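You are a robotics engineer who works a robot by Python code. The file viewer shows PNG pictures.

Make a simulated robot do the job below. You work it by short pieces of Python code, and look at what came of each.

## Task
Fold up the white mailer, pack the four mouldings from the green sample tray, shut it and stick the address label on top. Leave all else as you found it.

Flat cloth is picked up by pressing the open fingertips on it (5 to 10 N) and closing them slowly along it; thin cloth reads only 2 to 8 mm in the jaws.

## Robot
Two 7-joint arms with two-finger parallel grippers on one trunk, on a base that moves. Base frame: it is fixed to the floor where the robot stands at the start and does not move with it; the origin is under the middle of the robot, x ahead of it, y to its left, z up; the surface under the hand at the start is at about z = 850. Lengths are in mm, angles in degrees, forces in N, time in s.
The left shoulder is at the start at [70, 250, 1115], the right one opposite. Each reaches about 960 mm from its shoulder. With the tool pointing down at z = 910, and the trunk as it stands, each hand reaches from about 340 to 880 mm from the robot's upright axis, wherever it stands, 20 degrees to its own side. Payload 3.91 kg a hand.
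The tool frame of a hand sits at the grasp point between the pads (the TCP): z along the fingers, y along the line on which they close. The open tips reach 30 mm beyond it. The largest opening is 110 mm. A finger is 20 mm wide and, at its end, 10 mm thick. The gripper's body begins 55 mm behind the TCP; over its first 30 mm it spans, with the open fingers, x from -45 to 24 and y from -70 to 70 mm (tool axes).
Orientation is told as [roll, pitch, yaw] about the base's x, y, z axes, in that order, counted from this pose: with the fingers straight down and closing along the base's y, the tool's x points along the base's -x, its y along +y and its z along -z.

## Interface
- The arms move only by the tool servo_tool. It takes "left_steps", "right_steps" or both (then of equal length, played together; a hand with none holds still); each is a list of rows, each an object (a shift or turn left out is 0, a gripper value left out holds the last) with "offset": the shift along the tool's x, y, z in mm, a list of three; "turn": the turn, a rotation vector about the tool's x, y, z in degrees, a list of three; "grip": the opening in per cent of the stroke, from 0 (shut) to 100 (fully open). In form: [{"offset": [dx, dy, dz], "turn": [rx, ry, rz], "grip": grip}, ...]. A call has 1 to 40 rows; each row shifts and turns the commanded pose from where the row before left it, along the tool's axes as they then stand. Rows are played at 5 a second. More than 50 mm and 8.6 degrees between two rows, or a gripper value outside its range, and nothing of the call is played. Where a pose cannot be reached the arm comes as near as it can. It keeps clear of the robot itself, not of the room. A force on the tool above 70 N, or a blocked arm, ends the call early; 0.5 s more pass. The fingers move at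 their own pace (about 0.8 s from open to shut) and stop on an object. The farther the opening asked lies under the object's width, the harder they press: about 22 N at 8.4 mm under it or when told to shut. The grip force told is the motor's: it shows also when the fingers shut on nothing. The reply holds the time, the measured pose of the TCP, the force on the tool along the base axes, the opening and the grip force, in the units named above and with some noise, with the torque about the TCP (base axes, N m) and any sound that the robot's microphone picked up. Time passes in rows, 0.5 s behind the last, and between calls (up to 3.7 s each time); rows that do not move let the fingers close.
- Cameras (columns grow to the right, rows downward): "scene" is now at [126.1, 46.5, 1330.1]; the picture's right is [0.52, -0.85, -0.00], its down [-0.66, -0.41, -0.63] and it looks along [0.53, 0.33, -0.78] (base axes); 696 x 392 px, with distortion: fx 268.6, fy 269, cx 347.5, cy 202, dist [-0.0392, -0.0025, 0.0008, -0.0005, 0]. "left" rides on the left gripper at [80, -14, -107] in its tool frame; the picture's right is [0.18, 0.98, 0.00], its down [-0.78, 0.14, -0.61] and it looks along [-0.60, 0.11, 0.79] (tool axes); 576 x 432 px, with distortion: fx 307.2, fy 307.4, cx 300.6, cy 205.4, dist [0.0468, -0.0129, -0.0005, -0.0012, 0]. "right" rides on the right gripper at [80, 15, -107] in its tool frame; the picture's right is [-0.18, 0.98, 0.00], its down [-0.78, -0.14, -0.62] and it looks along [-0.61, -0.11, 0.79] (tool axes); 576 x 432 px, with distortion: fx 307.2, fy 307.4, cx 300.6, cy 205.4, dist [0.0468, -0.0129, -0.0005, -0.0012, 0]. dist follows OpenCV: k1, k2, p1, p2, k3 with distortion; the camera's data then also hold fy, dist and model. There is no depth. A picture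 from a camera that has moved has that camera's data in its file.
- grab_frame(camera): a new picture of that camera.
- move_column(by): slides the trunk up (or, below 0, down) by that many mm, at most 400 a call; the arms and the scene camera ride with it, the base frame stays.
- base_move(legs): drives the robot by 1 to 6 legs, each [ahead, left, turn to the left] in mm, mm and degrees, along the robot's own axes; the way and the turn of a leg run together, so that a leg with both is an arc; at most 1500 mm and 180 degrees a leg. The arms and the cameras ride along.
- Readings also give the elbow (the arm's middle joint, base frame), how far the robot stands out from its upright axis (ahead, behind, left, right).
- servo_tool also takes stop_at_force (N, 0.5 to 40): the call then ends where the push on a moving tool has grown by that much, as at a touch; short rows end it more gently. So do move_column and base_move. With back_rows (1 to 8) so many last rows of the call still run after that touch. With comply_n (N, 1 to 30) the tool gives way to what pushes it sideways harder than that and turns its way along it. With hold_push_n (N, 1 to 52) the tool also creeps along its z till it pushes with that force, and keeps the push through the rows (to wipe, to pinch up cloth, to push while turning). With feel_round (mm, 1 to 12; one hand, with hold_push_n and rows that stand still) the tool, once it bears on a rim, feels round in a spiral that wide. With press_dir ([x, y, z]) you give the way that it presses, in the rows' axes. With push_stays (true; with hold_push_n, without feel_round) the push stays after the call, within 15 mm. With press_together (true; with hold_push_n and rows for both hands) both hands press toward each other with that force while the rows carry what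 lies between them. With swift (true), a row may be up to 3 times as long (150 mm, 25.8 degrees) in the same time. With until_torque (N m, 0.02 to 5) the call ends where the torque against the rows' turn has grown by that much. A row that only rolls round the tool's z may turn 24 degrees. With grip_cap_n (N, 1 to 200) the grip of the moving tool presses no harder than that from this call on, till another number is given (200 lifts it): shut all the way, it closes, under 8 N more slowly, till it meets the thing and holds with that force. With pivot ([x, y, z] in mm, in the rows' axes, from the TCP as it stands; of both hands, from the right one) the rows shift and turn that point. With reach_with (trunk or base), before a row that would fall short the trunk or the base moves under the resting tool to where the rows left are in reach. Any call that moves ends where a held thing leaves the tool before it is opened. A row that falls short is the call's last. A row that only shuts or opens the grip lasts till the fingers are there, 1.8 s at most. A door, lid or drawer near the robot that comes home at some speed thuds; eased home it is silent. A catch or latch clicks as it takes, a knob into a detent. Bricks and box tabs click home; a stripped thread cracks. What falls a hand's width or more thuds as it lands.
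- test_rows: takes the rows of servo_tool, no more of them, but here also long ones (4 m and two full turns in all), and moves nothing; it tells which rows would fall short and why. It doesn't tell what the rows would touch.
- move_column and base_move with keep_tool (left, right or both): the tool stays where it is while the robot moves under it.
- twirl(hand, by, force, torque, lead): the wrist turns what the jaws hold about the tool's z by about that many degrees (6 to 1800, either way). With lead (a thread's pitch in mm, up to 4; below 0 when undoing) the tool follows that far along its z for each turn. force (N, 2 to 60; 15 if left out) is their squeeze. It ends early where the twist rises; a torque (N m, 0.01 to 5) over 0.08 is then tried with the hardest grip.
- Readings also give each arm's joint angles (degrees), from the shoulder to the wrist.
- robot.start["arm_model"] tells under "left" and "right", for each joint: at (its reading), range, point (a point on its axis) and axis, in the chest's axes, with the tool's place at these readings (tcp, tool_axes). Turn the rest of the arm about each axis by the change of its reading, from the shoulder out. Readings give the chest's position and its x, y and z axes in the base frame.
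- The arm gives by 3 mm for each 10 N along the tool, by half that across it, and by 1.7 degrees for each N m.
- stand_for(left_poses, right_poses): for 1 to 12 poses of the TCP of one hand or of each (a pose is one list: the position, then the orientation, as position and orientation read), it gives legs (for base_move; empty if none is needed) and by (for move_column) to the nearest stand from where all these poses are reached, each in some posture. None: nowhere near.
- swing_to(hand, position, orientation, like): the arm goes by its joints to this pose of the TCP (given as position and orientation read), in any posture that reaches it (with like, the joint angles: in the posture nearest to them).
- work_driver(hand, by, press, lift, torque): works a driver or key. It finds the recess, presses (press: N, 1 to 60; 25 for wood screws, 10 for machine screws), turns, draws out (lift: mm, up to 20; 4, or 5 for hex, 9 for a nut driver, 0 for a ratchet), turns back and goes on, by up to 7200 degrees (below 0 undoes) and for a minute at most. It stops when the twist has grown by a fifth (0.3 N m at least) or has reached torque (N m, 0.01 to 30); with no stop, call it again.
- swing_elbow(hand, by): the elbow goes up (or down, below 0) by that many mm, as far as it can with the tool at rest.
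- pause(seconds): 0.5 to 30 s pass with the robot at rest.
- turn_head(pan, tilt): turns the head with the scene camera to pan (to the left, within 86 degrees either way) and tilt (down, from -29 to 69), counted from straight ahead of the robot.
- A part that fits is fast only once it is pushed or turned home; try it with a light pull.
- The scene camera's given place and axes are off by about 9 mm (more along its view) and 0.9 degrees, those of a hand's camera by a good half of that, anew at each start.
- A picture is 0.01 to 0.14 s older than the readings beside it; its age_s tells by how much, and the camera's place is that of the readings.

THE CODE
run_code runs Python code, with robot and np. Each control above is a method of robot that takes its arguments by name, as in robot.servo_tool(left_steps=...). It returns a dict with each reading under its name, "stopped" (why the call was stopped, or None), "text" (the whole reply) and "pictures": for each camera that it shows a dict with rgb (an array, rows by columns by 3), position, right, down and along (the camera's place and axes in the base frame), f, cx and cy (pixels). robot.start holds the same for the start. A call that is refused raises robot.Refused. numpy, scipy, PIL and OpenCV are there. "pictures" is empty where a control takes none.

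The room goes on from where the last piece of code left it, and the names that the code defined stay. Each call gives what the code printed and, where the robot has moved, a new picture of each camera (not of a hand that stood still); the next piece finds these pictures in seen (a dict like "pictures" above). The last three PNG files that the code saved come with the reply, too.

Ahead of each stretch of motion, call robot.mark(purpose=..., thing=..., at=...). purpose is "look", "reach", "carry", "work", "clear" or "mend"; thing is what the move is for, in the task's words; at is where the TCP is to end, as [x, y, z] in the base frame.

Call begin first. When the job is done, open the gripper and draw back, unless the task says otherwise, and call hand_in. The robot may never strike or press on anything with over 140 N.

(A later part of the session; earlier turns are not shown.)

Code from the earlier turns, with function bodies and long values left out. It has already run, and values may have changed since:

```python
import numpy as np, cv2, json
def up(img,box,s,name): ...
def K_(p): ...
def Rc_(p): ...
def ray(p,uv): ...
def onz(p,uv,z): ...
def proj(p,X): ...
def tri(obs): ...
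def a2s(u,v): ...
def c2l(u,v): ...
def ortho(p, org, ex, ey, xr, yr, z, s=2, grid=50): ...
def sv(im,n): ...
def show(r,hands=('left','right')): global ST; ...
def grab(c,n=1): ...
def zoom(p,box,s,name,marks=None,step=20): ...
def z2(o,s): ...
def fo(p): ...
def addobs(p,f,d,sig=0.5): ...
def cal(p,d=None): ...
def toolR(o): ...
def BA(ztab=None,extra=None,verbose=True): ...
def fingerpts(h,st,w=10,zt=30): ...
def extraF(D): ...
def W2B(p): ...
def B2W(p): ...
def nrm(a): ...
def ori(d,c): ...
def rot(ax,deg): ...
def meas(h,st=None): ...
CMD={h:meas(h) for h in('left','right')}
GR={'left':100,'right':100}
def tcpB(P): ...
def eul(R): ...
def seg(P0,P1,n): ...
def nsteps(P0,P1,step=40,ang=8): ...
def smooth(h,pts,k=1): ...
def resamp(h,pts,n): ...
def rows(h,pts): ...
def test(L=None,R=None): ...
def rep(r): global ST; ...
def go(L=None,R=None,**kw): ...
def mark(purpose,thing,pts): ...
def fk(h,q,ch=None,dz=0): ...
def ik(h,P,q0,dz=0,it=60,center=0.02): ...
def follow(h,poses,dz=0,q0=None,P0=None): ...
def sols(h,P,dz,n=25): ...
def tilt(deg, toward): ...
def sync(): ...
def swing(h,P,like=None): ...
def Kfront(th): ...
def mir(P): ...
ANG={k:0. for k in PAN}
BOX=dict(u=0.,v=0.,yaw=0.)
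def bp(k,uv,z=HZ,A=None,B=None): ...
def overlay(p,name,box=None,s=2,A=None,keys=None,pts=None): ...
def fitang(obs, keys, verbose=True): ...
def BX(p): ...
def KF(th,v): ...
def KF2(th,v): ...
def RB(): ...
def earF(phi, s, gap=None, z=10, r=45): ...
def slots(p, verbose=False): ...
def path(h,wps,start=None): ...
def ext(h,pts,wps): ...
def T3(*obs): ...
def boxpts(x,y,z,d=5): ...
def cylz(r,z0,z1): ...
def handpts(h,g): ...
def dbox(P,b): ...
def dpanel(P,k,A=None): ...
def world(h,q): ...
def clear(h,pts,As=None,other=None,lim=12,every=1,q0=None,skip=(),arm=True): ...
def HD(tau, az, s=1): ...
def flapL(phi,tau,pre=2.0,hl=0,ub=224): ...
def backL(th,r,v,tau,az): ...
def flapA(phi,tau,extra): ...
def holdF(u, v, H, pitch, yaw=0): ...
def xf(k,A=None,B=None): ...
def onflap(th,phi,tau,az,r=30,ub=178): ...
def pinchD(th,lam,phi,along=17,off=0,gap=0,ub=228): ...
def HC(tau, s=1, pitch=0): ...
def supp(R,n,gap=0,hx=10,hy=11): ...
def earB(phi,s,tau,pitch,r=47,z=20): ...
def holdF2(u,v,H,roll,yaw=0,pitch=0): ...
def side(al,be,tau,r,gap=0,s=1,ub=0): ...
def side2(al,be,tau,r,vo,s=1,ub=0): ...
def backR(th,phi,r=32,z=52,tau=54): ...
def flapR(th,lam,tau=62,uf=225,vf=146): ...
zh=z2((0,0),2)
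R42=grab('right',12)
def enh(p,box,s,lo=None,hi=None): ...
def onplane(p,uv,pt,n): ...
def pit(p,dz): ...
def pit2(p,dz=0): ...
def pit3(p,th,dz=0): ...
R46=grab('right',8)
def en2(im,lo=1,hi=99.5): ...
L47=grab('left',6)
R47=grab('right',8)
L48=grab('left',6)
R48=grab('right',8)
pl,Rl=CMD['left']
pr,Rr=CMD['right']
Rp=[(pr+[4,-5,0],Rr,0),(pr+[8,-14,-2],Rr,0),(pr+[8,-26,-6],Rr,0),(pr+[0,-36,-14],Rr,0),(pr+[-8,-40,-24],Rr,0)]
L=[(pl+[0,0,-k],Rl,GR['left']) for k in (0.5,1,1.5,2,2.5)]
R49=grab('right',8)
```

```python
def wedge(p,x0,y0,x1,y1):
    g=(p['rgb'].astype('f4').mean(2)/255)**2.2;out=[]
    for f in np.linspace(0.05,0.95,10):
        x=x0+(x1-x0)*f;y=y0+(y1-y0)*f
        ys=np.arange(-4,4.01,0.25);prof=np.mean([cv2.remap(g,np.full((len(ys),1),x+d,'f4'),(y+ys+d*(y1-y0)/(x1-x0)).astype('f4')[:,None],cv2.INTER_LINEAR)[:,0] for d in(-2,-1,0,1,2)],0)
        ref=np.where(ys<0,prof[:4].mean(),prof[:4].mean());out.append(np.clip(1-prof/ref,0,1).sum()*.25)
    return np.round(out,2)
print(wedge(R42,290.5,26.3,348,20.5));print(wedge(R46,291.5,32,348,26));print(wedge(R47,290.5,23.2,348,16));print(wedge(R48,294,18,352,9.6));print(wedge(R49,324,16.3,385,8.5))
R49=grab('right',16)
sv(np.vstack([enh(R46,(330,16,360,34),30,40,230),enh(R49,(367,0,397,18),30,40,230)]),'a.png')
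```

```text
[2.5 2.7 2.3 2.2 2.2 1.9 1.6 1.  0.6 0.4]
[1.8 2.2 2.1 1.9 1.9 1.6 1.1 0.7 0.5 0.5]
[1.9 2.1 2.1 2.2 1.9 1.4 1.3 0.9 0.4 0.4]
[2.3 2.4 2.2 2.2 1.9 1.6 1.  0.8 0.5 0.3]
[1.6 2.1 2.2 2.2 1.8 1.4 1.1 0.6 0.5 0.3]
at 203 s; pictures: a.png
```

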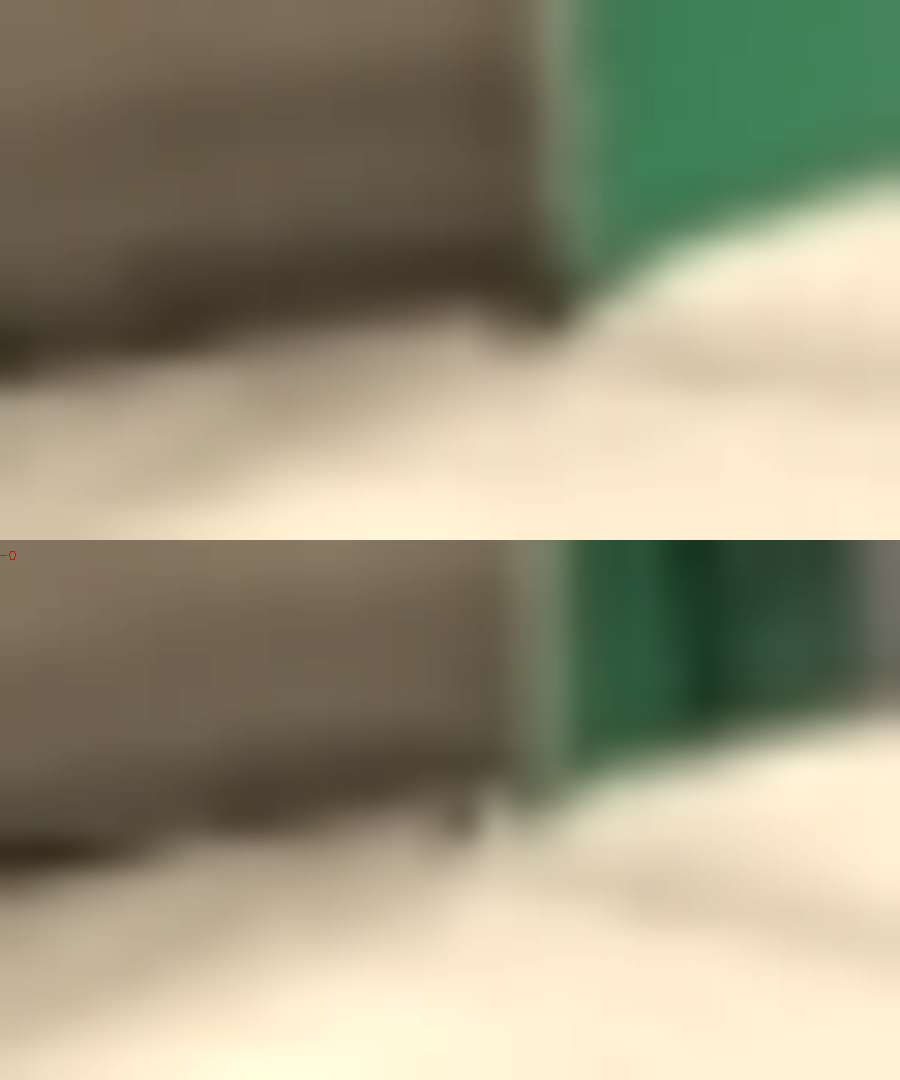

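```python
gl=GR['left']
L=[pit3(35,0.7,16),pit3(36,1.4,11),pit3(36,2,6),pit3(36,2,4),pit3(36,2,4)];L=[(p[0],p[1],gl) for p in L]
mark('work','tabs of the left side wall',L)
r=go(L=L);print(r['left_wrist_torque'])
L50=grab('left',6);R50=grab('right',12)
sv(enh(L50,(290,140,400,260),7,20,170),'a.png')
sv(np.vstack([enh(p,(305,0,395,25),12,30,200) for p in(R49,R50)]),'b.png')
```

```text
t 204.5 stopped: None
  left tip [ 2.2 96.6 20.9] err [-1.5 -1.3 11.6] 1.5deg F [ 0.7  1.7 23.9] gap 15.1 gf 2.2 q [ 56  34 -86 114  24 -84  81]
  right tip [  69.9 -203.6  129.3] err [-0.4 -0.4 -1.4] 0.4deg F [ 0.2 -0.1 -0.1] gap 0.1 gf 15.7 q [ 47  47 -49  82 121 -70  13]
  > left joints allow a turn about the tool's z of: [300.0, -160.0]
[-0.73, 1.04, 0.02]
at 205 s; pictures: scene, left, a.png, b.png
```

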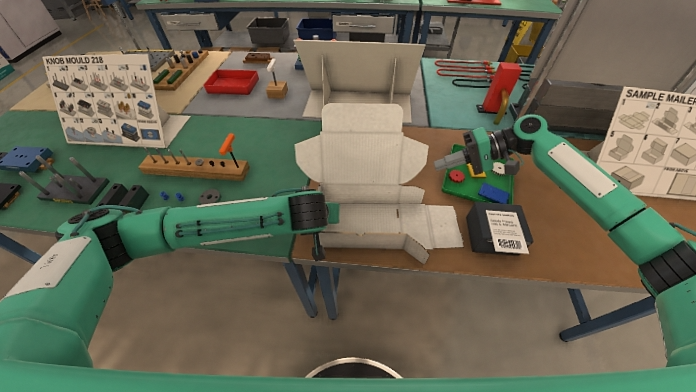

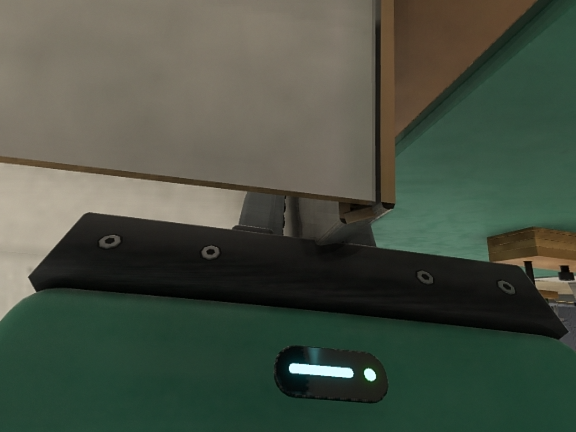

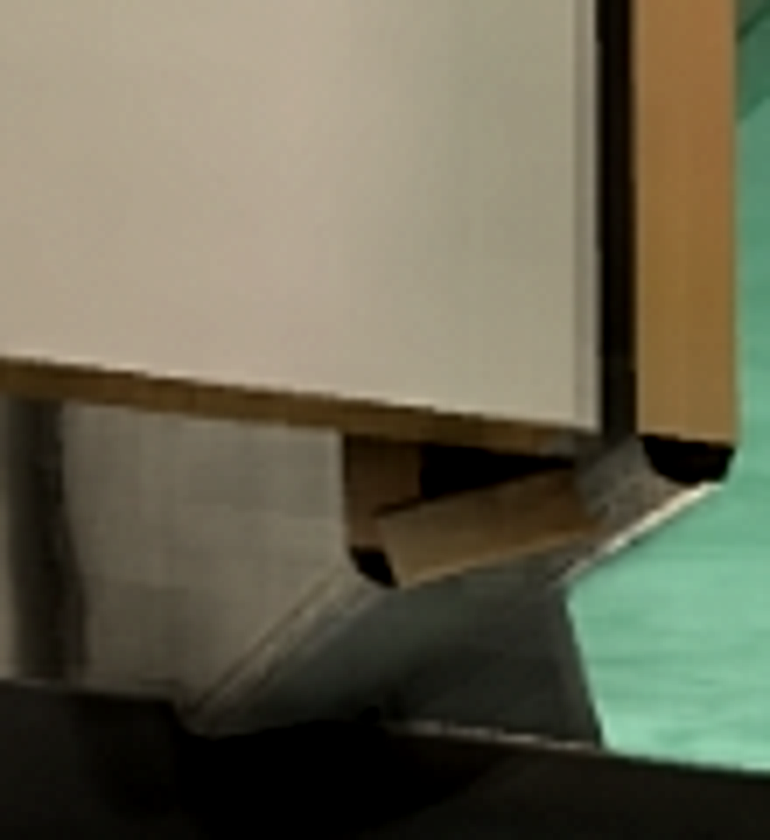

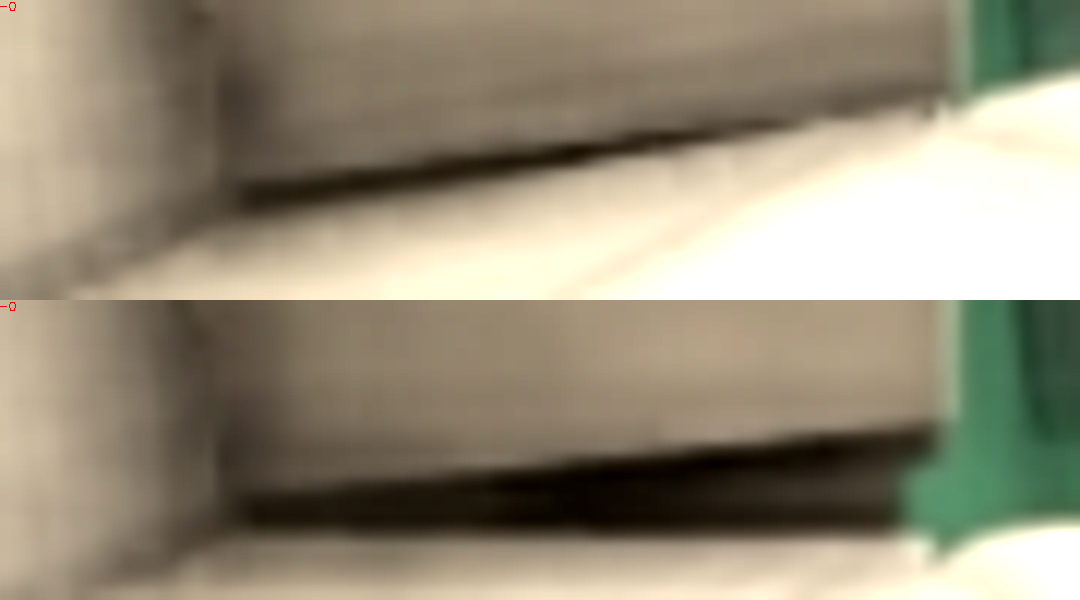

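```python
S50=grab('scene',8);ob=slots(R50,True)+slots(S50,True)
overlay(R50,'a.png',(0,0,576,240),2)
overlay(S50,'b.png',(280,95,480,275),6)
```

```text
scene 37.8 -107.2 1.0 2.3 5.0 29.0
at 205 s; pictures: a.png, b.png
```

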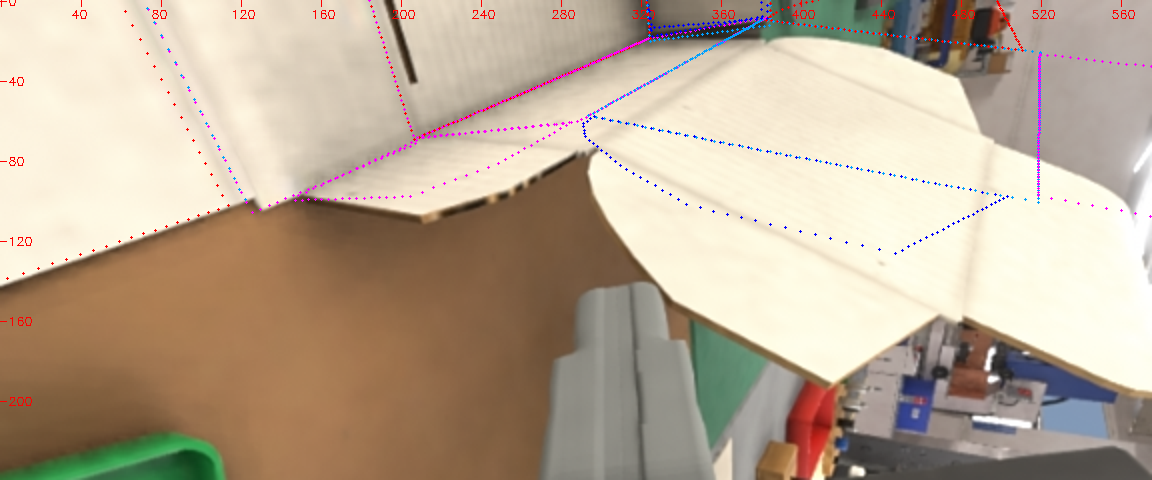

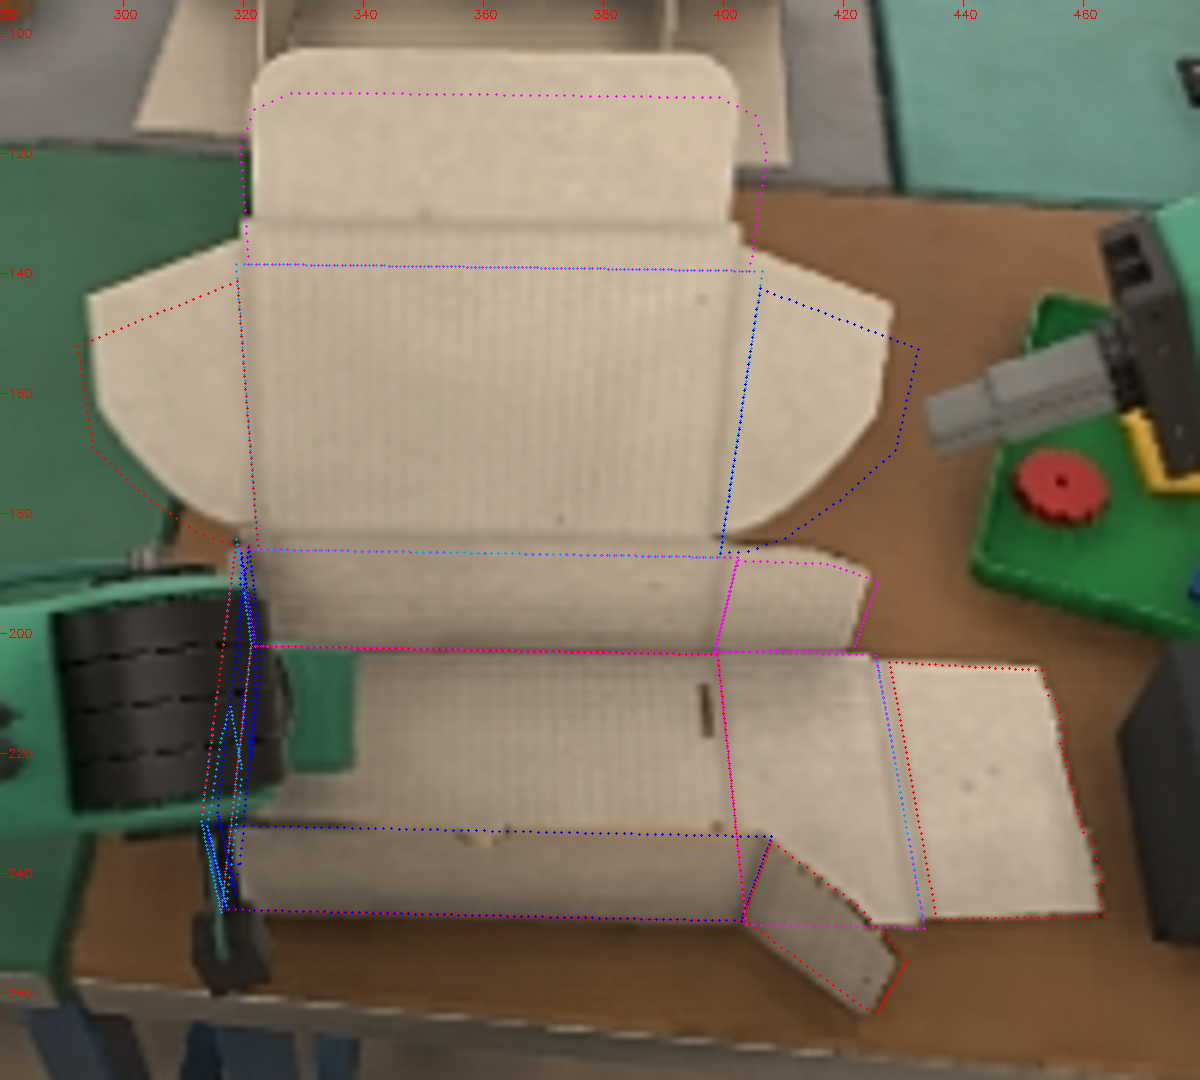

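```python
zs6=z2((280,95),6)
obs=ob+[(R50,'OR',(73.2,-189.6),zh(260,210),2.6),(R50,'base',(53,-107.2),zh(413,83),2.0),(R50,'eBR',(129,-178),zh(425,219)),
 (R50,'dR',(209,-168.5),zh(672,301)),(R50,'dR',(257,-168.5),zh(829,386)),(R50,'eBR',(144.5,-111.5),zh(580,154)),(R50,'B',(146.7,111),zh(765,40)),
 (S50,'IR',(-65.7,-268.6),zs6(1103,912),2.6),(S50,'IR',(65.7,-268.6),zs6(1041,667),2.6),(S50,'lid',(286.5,-103),zs6(740,222)),(S50,'lid',(286.5,103),zs6(241,219)),(S50,'dL',(257,168.5),zs6(87,298))]
fitang(obs,['u','v','yaw','B','lid','dR','dL','eBR']);ANG['F']=89.7
def behindEar(B,r=20,z=45,tau=55,pitch=-8,off=0):
    A=dict(ANG,B=B,eBR=0);Rk,t=xf('eBR',A);n=-Rk[:,2];R=HC(tau,-1,pitch)
    return (bp('eBR',(71.5+z,-(110.8+r)),0,A)+(supp(R,n)+off)*n,R,0)
P1_=behindEar(ANG['B'],off=12,r=55,z=58);P2_=behindEar(ANG['B'],off=5);P3_=behindEar(87)
pts=path('right',[(np.array([76,-204,90.]),P1_[1],0,25),P1_+(20,),P2_+(15,),P3_+(4,)])
pts=smooth('right',pts)
clear('right',pts,skip=('eBR',)); test(R=pts)
```

```text
{'u': -21.4, 'v': -10.4, 'yaw': -2.5, 'B': 85.6, 'lid': -22.1, 'dR': 1.1, 'dL': 17.8, 'eBR': -2.7} [-0.2  0.1  0.2 -0.5  0.4  0.1 -0.8  0.3  1.9  1.1  3.4  2.4 -0.7 -3.1  0.9  0.  -1.2  0.7 -0.5  0.6  0.5  0.9  0.6 -0.3  0.6 -0.2]
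0 [  73. -204.  110.] q[ 49  45 -52  79 118 -72  17] m43 e0 
1 [  75. -202.   92.] q[ 50  44 -54  77 116 -73  21] m42 e0 
2 [  74. -196.   79.] q[ 49  43 -54  77 115 -72  21] m43 e0 
3 [  73. -188.   68.] q[ 48  42 -54  76 114 -71  20] m44 e0 
4 [  71. -179.   59.] q[ 48  42 -54  76 114 -70  20] m45 e0 body-tray 23
5 [  69. -169.   53.] q[ 47  41 -55  77 113 -69  21] m46 e0 body-tray 18
6 [  67. -157.   49.] q[ 47  40 -55  77 112 -68  22] m47 e0 body-tray 13, body-dR 4
7 [  64. -148.   46.] q[ 46  39 -55  78 111 -67  22] m48 e0 body-tray 11, body-dR 0
8 [  62. -145.   45.] q[ 46  39 -55  79 111 -67  23] m48 e0 body-tray 12, body-dR 1
9 [  59. -145.   46.] q[ 46  40 -55  79 111 -67  23] m48 e0 body-tray 12, body-dR 0
10 every row is in reach
at 205 s; pictures: scene
```

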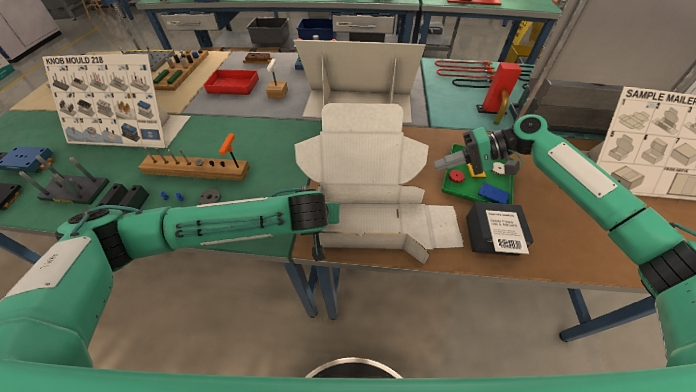

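```python
ANG['B']=83.5;ANG['lid']=-21;ANG['eBR']=-2
P1_=behindEar(83.5,off=12,r=70,z=62,pitch=-3);P2_=behindEar(83.5,off=5,r=44,z=50,pitch=-3);P3_=behindEar(87.5,r=44,z=50,pitch=-3)
pts=path('right',[(np.array([74,-205,92.]),P1_[1],0,22),P1_+(20,),P2_+(15,),P3_+(3,)])
pts=smooth('right',pts)
clear('right',pts,skip=('eBR',));test(R=pts)
```

```text
0 [  72. -204.  111.] q[ 48  46 -51  80 118 -70  16] m45 e0 
1 [  73. -204.   93.] q[ 49  46 -53  80 114 -69  19] m46 e0 
2 [  73. -200.   76.] q[ 47  45 -53  79 114 -69  17] m46 e0 
3 [  72. -193.   63.] q[ 46  44 -53  78 113 -68  17] m47 e0 
4 [  69. -182.   55.] q[ 46  43 -54  79 112 -67  17] m48 e0 body-tray 21
5 [  66. -172.   51.] q[ 45  42 -54  80 111 -66  18] m49 e0 body-tray 17
6 [  63. -169.   50.] q[ 45  42 -54  80 111 -65  18] m50 e0 body-tray 16
7 [  60. -169.   50.] q[ 45  43 -53  81 111 -65  19] m50 e0 body-tray 16
8 [  57. -169.   51.] q[ 44  43 -53  82 111 -65  19] m50 e0 body-tray 17
9 every row is in reach
at 205 s; pictures: scene
```

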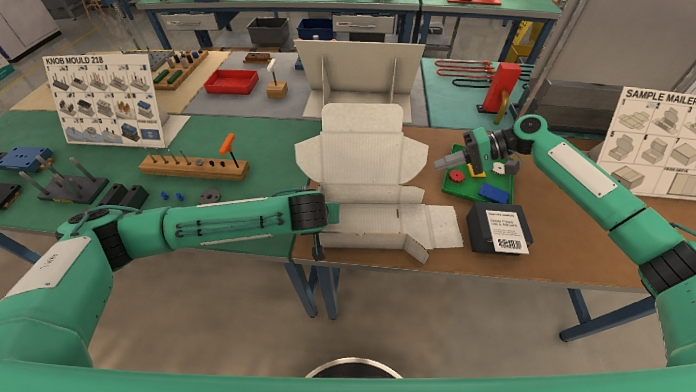

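```python
mark('work','back wall of the mailer',pts)
r=go(R=pts+[pts[-1]])
L51=grab('left',6);R51=grab('right',12);S51=grab('scene',6)
overlay(R51,'a.png',(0,0,576,260),2)
c0=proj(cal(R51),W2B(BX([69,106,40])))[0].astype(int);print(c0)
sv(enh(R51,(c0[0]-50,max(0,c0[1]-20),c0[0]+50,max(0,c0[1]-20)+45),11,30,200),'b.png')
```

```text
t 207.3 stopped: None
  left tip [ 2.1 96.4 20.8] err [-1.5 -1.5 11.5] 1.5deg F [ 0.8  1.4 24.2] gap 15.0 gf 2.9 q [ 56  34 -86 114  24 -83  81]
  right tip [  55.6 -169.5   52.4] err [-1.2 -0.7  1.7] 0.3deg F [ 0.1 -0.  -0.7] gap 0.1 gf 14.9 q [ 45  44 -55  83 112 -63  18]
  > right joints allow a turn about the tool's z of: [160.0, -190.0]
[447  11]
at 207 s; pictures: scene, right, a.png, b.png
```

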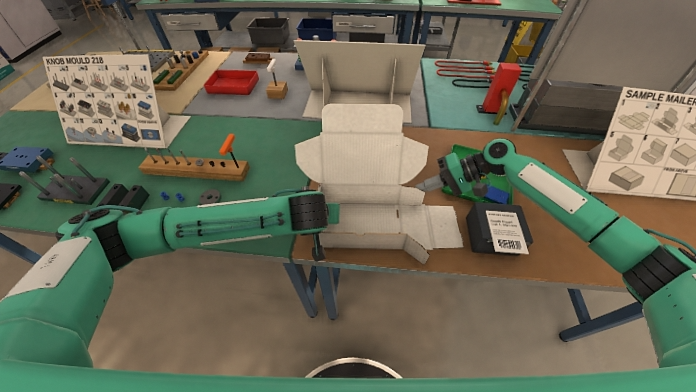

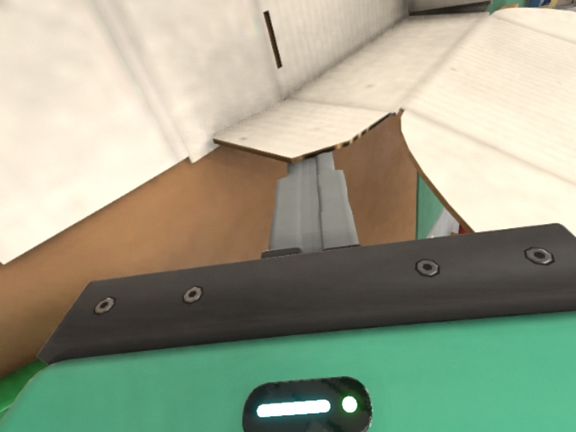

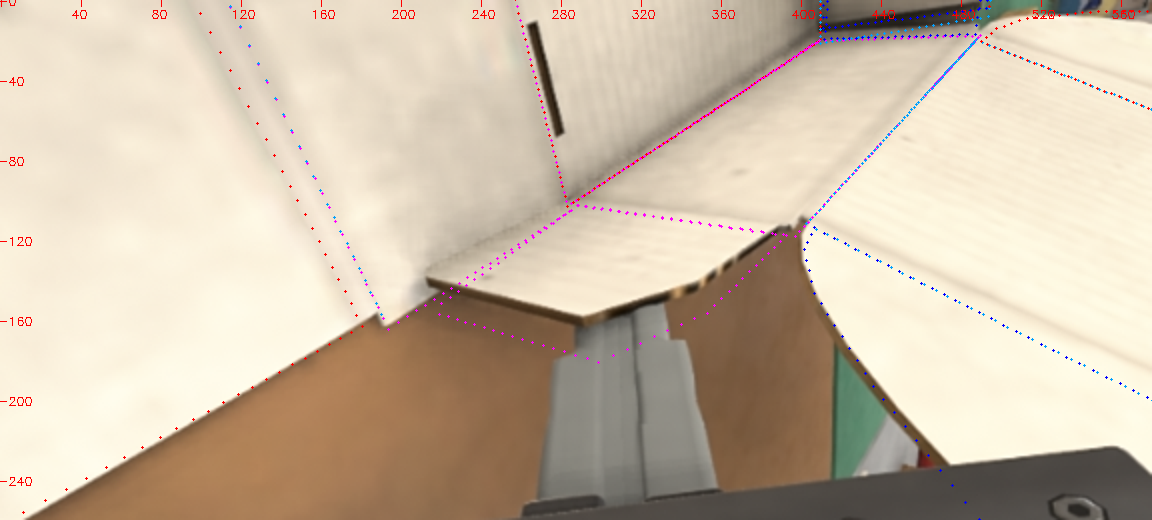

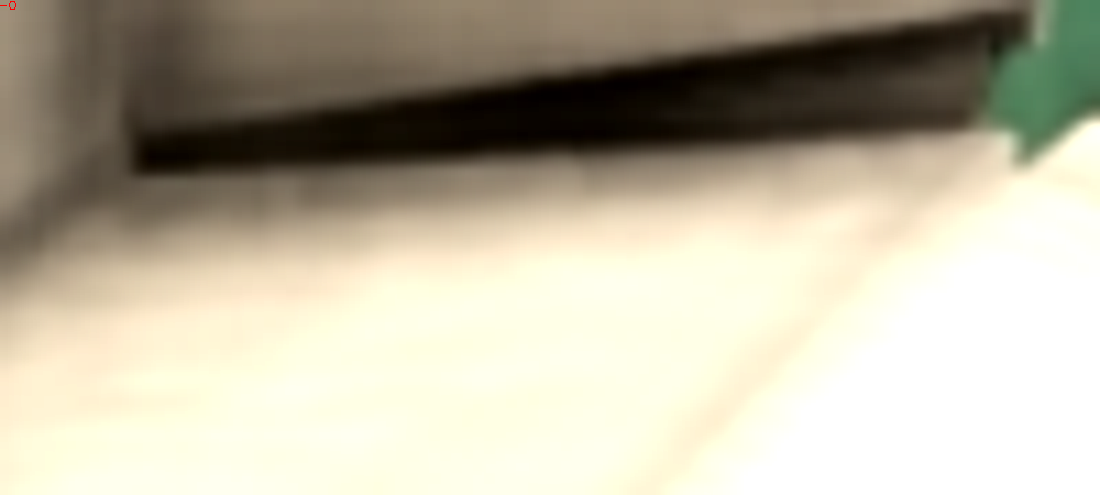

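```python
pr,Rr=CMD['right']
pts=[(pr+[-2,4,4],Rr,0),(pr+[-5,7,6],Rr,0),(pr+[-8,8,7],Rr,0),(pr+[-8,8,7],Rr,0)]
clear('right',pts[:3],skip=('eBR',))
mark('work','back wall of the mailer',pts)
r=go(R=pts)
R52=grab('right',12)
def corner(p,name='b.png'):
    c0=proj(cal(p),W2B(BX([69,106,40])))[0].astype(int);x0=min(c0[0]-55,466);y0=max(0,c0[1]-20)
    sv(enh(p,(x0,y0,x0+110,y0+45),10,30,200),name)
corner(R52)
```

```text
0 [  55. -165.   55.] q[ 45  44 -55  83 112 -64  19] m51 e0 body-tray 21
1 [  52. -162.   57.] q[ 45  44 -55  84 112 -63  20] m52 e0 body-tray 23, body-disp 22
2 [  49. -161.   58.] q[ 45  44 -55  84 111 -63  20] m52 e0 body-disp 19
t 208.2 stopped: None
  left tip [ 2.1 96.3 20.7] err [-1.5 -1.6 11.4] 1.5deg F [ 0.7  0.7 23.3] gap 15.0 gf 1.4 q [ 56  34 -86 114  24 -83  81]
  right tip [  49.4 -162.    59.3] err [ 0.5 -1.3  1.6] 0.5deg F [1.2 0.6 0.3] gap 0.1 gf 14.8 q [ 45  45 -56  86 112 -62  21]
  > right joints allow a turn about the tool's z of: [160.0, -190.0]
at 208 s; pictures: scene, right, b.png
```

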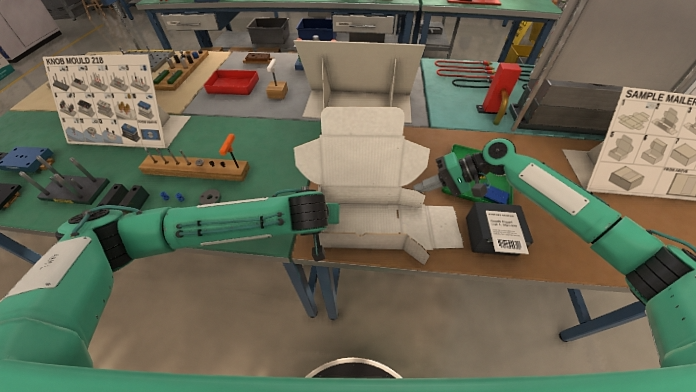

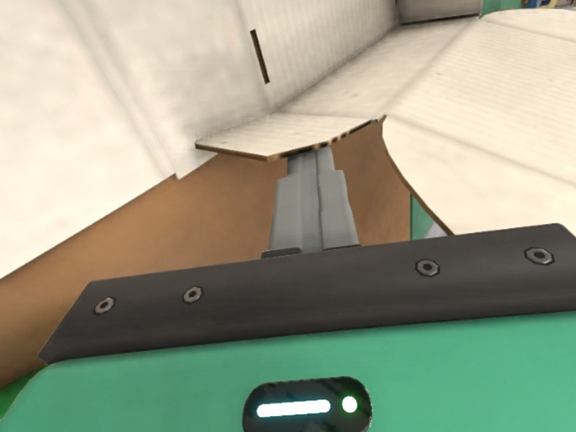

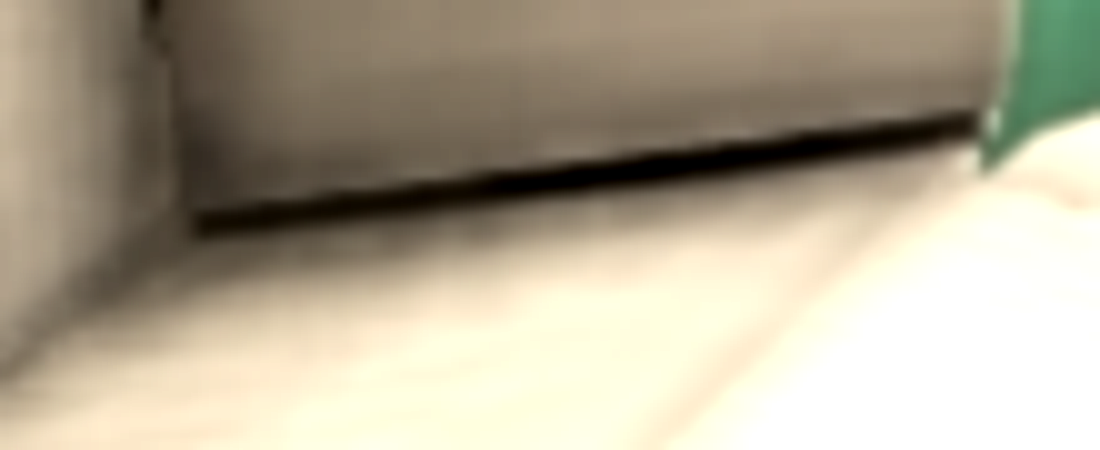

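```python
pl,Rl=CMD['left']
L=[(pl+[0,1,1],Rl,11/1.1),(pl+[0,2.5,2],Rl,0),(pl+[0,2.5,2],Rl,0),(pl+[0,2.5,0],Rl,0),(pl+[0,2.5,-2],Rl,0),(pl+[0,2.5,-2],Rl,0)]
mark('work','tabs of the left side wall',L)
r=go(L=L);print(r['left_wrist_torque'])
L53=grab('left',6);R53=grab('right',12)
sv(enh(L53,(290,140,400,260),7,20,170),'a.png');corner(R53)
```

```text
t 209.5 stopped: None
  left tip [ 1.9 98.1 19.4] err [-1.7 -2.3 12.2] 2.0deg F [-1.2 -1.2 28. ] gap 8.9 gf 20.8 q [ 56  34 -85 114  24 -82  81]
  right tip [  49.6 -162.9   59.3] err [ 0.8 -2.1  1.5] 0.3deg F [ 0.6 -1.  -0.9] gap 0.1 gf 14.8 q [ 45  45 -56  86 112 -62  20]
  > left joints allow a turn about the tool's z of: [300.0, -160.0]
[-0.61, 0.41, 0.15]
at 210 s; pictures: scene, left, a.png, b.png
```

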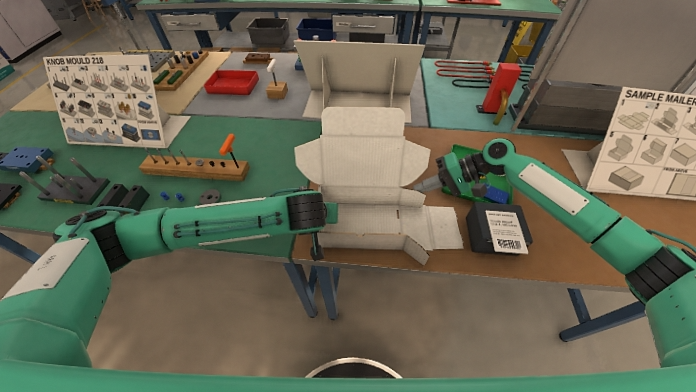

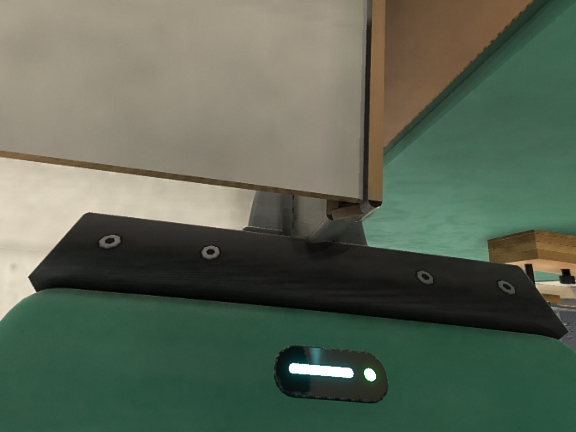

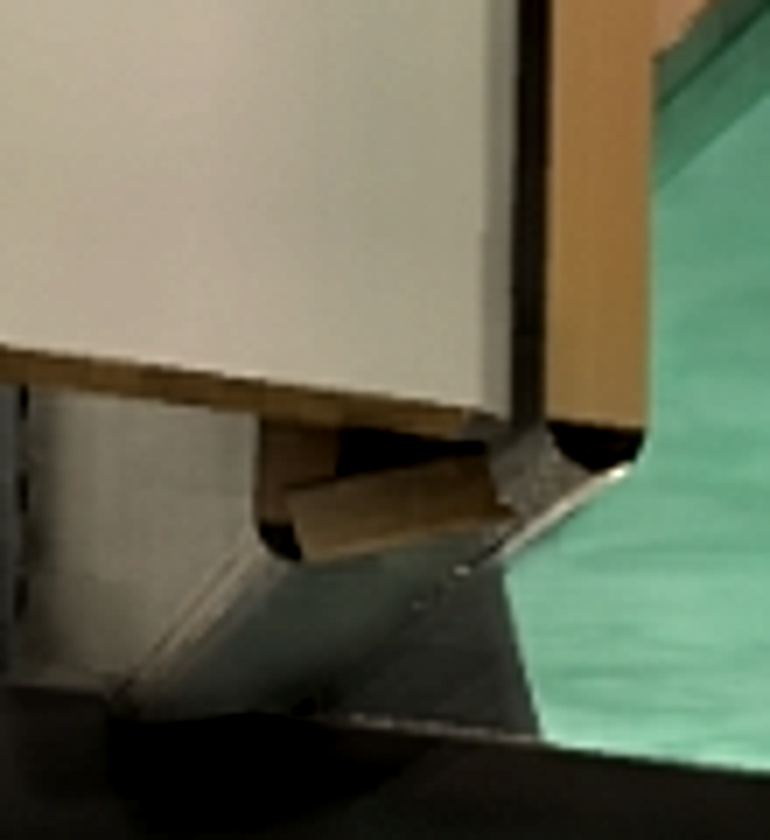

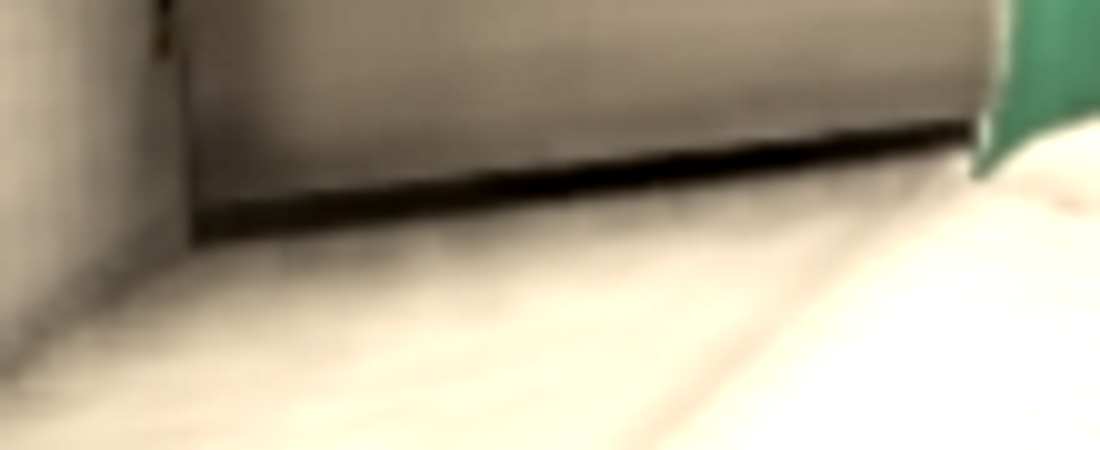

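```python
pl,Rl=CMD['left']
L=[(pl+[0,0,-1],Rl,0),(pl+[0,0,-3],Rl,0),(pl+[0,0,-5],Rl,0),(pl+[0,0,-7],Rl,0),(pl+[0,0,-7],Rl,0),(pl+[0,0,-7],Rl,0)]
mark('work','tabs of the left side wall',L)
r=go(L=L,grip_cap_n=6);print(r['left_wrist_torque'])
L54=grab('left',6);R54=grab('right',12)
sv(enh(L54,(290,140,400,260),7,20,170),'a.png');corner(R54)
```

```text
t 210.8 stopped: None
  left tip [ 1.2 96.4 18.8] err [-2.4 -4.  18.5] 2.1deg F [ 1.5  0.8 39.8] gap 9.8 gf 6.5 q [ 56  34 -86 114  25 -82  81]
  right tip [  49.5 -162.8   59.2] err [ 0.6 -2.   1.4] 0.3deg F [ 0.5 -0.1  0.9] gap 0.1 gf 15.7 q [ 45  45 -56  85 112 -62  20]
  > left_mean force: [1.54, 1.88, 40.71]
  > right_mean force: [0.93, 0.13, -0.31]
  > left joints allow a turn about the tool's z of: [300.0, -160.0]
  > heard: click, click
[-1.13, 1.47, -0.23]
at 211 s; pictures: scene, a.png, b.png
```

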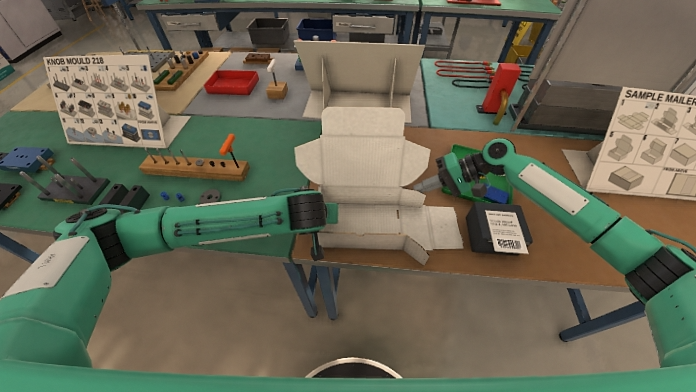

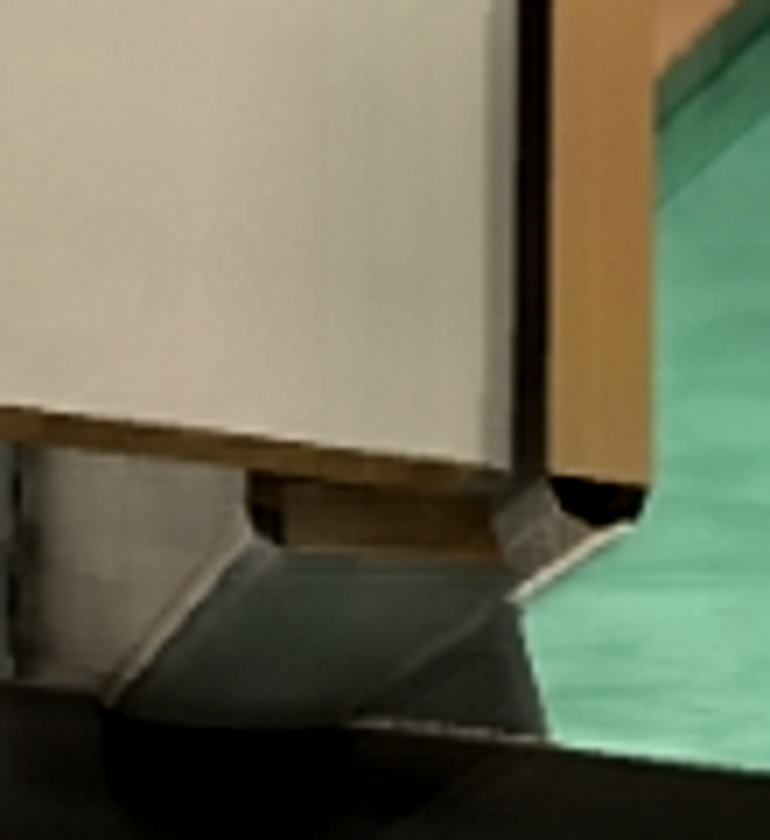

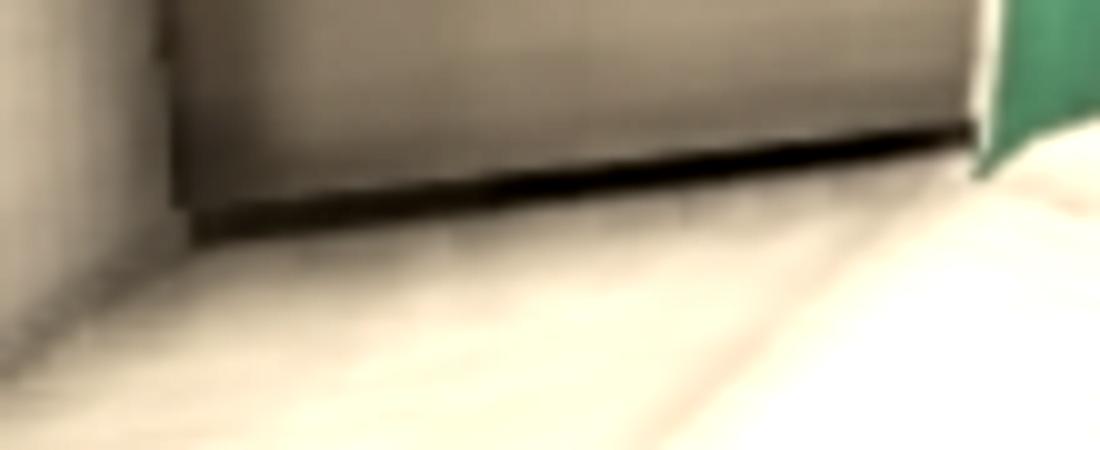

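```python
S54=grab('scene',6);ob=slots(R54,True)+slots(S54,True)
ANG.update(B=88,lid=-22,eBR=12,OL=90,SL=90,IL=90,eBL=90,eFL=90)
overlay(R54,'a.png',(0,0,576,260),2)
spec=[(26,51,-1,44,42),(39,47,2,46,32),(52,43,4,47,25),(65,40,6,47,22),(78,37,8,47,21),(91,34,10,47,20),(104,32,12,47,20),(117,30,13,47,20),(130,30,14,47,20),(142,30,15,47,20),(151,30,15,47,20),(158,30,15,47,20)]
pts=[earB(ph,-1,ta,pi,r=r_,z=z_) for ph,ta,pi,r_,z_ in spec]
clear('right',pts,As=[dict(eBR=s_[0]) for s_ in spec],skip=('eBR',));test(R=pts)
```

```text
right 37.8 -107.2 -2.3 -2.6 4.75 29.75
scene 37.8 -107.2 -0.5 -1.7 5.75 29.5
0 [  38. -169.   44.] q[ 45  46 -57  87 107 -61  21] m54 e0 body-tray 18, body-disp 8
1 [  26. -168.   34.] q[ 45  48 -59  91 102 -58  24] m53 e0 body-tray 19, body-disp 0
2 [  16. -163.   27.] q[ 45  48 -62  95  95 -56  29] m49 e0 body-disp 0
3 [   8. -155.   25.] q[ 46  49 -63  99  89 -55  34] m45 e0 body-disp 4
4 [   2. -144.   24.] q[ 47  48 -65 102  83 -54  40] m42 e0 body-disp 19
5 [  -2. -132.   23.] q[ 48  47 -67 104  76 -55  46] m40 e0 
6 [  -3. -123.   23.] q[ 48  46 -68 106  71 -55  50] m38 e0 
7 [  -2. -113.   23.] q[ 49  45 -69 107  67 -57  53] m37 e0 
8 [   2. -103.   23.] q[ 49  44 -69 106  65 -57  54] m38 e0 
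9 [  8. -94.  23.] q[ 49  42 -69 106  63 -57  55] m38 e0 
10 [ 13. -88.  22.] q[ 50  41 -70 104  63 -57  55] m40 e0 
11 [ 19. -84.  22.] q[ 50  40 -70 103  64 -57  54] m41 e0 
12 every row is in reach
at 211 s; pictures: scene, a.png
```

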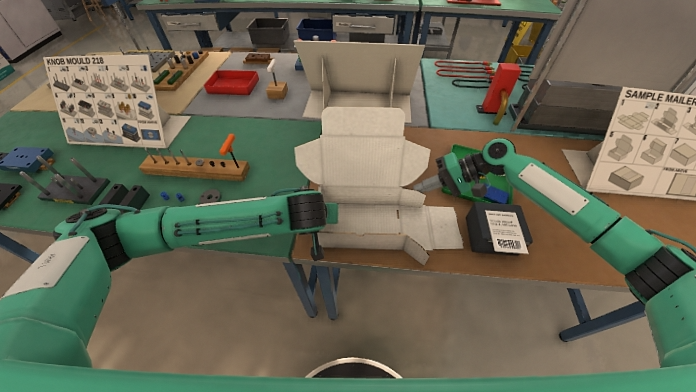

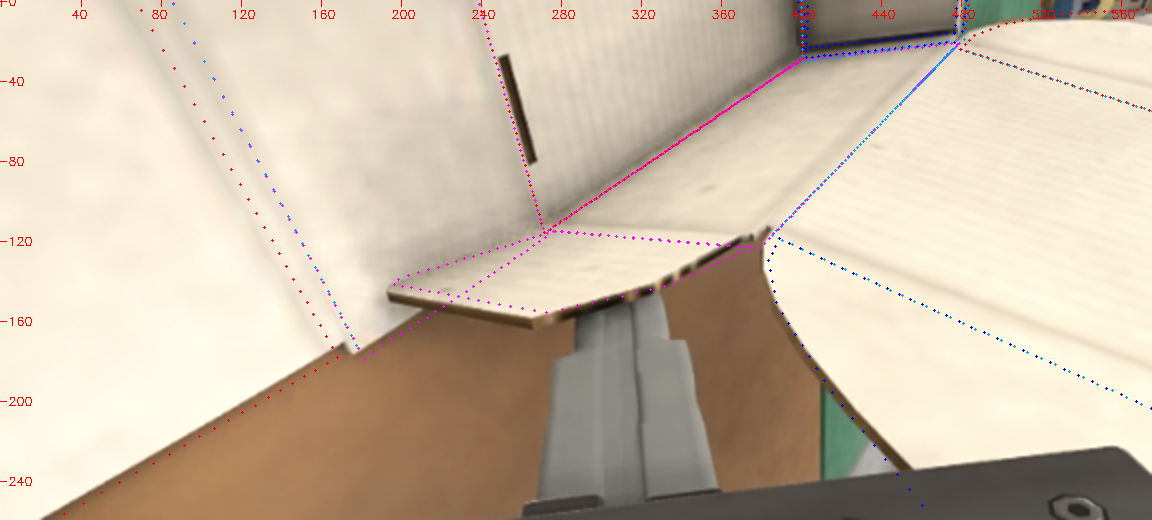

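```python
BOX['v']=-12.6;BOX['u']=-22.8;ANG['eBR']=8
spec=[(20,48,-1,40,52),(33,41,1,40,47),(47,35,3,42,42),(62,31,5,44,36),(77,29,8,46,30),(91,28,10,47,25),(104,28,12,47,22),(117,28,13,47,20),(130,29,14,47,20),(142,30,15,47,20),(151,30,15,47,20),(158,30,15,47,20)]
pts=[earB(ph,-1,ta,pi,r=r_,z=z_) for ph,ta,pi,r_,z_ in spec]
clear('right',pts,As=[dict(eBR=s_[0]) for s_ in spec],skip=('eBR',),lim=14);test(R=pts)
```

```text
0 [  43. -169.   53.] q[ 47  46 -59  88 105 -62  25] m53 e0 body-disp 13, body-dR 13
1 [  34. -167.   49.] q[ 50  47 -62  92  97 -62  32] m52 e0 body-disp 10
2 [  23. -165.   44.] q[ 52  48 -65  97  89 -62  39] m47 e0 body-disp 19
3 [  12. -159.   38.] q[ 52  48 -68 101  83 -62  44] m43 e0 
4 [   2. -148.   33.] q[ 52  48 -69 104  76 -60  49] m40 e0 
5 [  -3. -135.   28.] q[ 51  47 -70 106  71 -59  52] m38 e0 
6 [  -4. -125.   25.] q[ 51  46 -71 107  68 -58  54] m37 e0 
7 [  -3. -115.   23.] q[ 51  45 -71 107  66 -58  55] m37 e0 
8 [   1. -105.   23.] q[ 50  44 -71 107  65 -57  56] m37 e0 
9 [  6. -96.  23.] q[ 50  43 -71 106  64 -56  55] m38 e0 
10 [ 12. -90.  22.] q[ 51  42 -71 105  64 -56  55] m39 e0 
11 [ 17. -86.  22.] q[ 51  41 -71 104  64 -56  55] m40 e0 
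12 every row is in reach
at 211 s; pictures: scene
```

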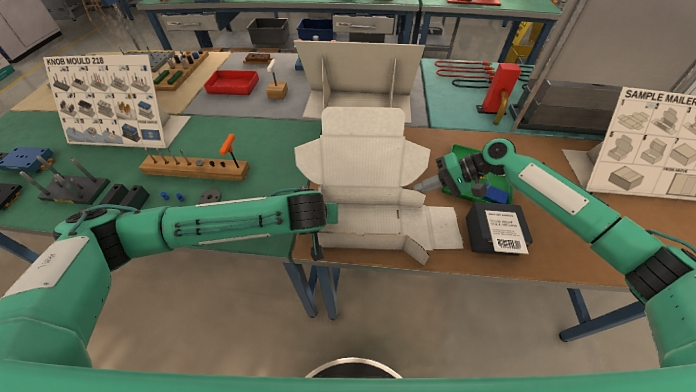

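```python
pts[0]=(pts[0][0]+[0,0,2],*pts[0][1:]);pts[1]=(pts[1][0]+[0,0,4],*pts[1][1:]);pts[2]=(pts[2][0]+[0,0,2],*pts[2][1:])
pl,Rl=CMD['left']
L=[(pl+[0,0,min(10,3.5*(i+1))],Rl,0) for i in range(len(pts))]
mark('work','back right ear of the mailer',pts)
r=go(L=L,R=pts,grip_cap_n=200)
R55=grab('right',4);S55=grab('scene',4)
ANG['eBR']=158
overlay(R55,'a.png',(0,0,576,300),2);overlay(S55,'b.png',(280,95,480,275),6)
```

```text
t 213.7 stopped: None
  left tip [ 1.6 98.8 18.3] err [-2.1 -1.6  8.1] 2.2deg F [ 1.1  2.7 18.7] gap 9.3 gf 21.9 q [ 56  34 -86 114  25 -83  81]
  right tip [ 17.4 -88.1  21.2] err [ 0.1 -1.9 -1.1] 0.4deg F [-1.6 -0.2 -1.4] gap 0.1 gf 15.1 q [ 51  42 -70 105  64 -56  56]
  > left joints allow a turn about the tool's z of: [300.0, -160.0]
  > right joints allow a turn about the tool's z of: [160.0, -240.0]
at 214 s; pictures: scene, right, a.png, b.png
```

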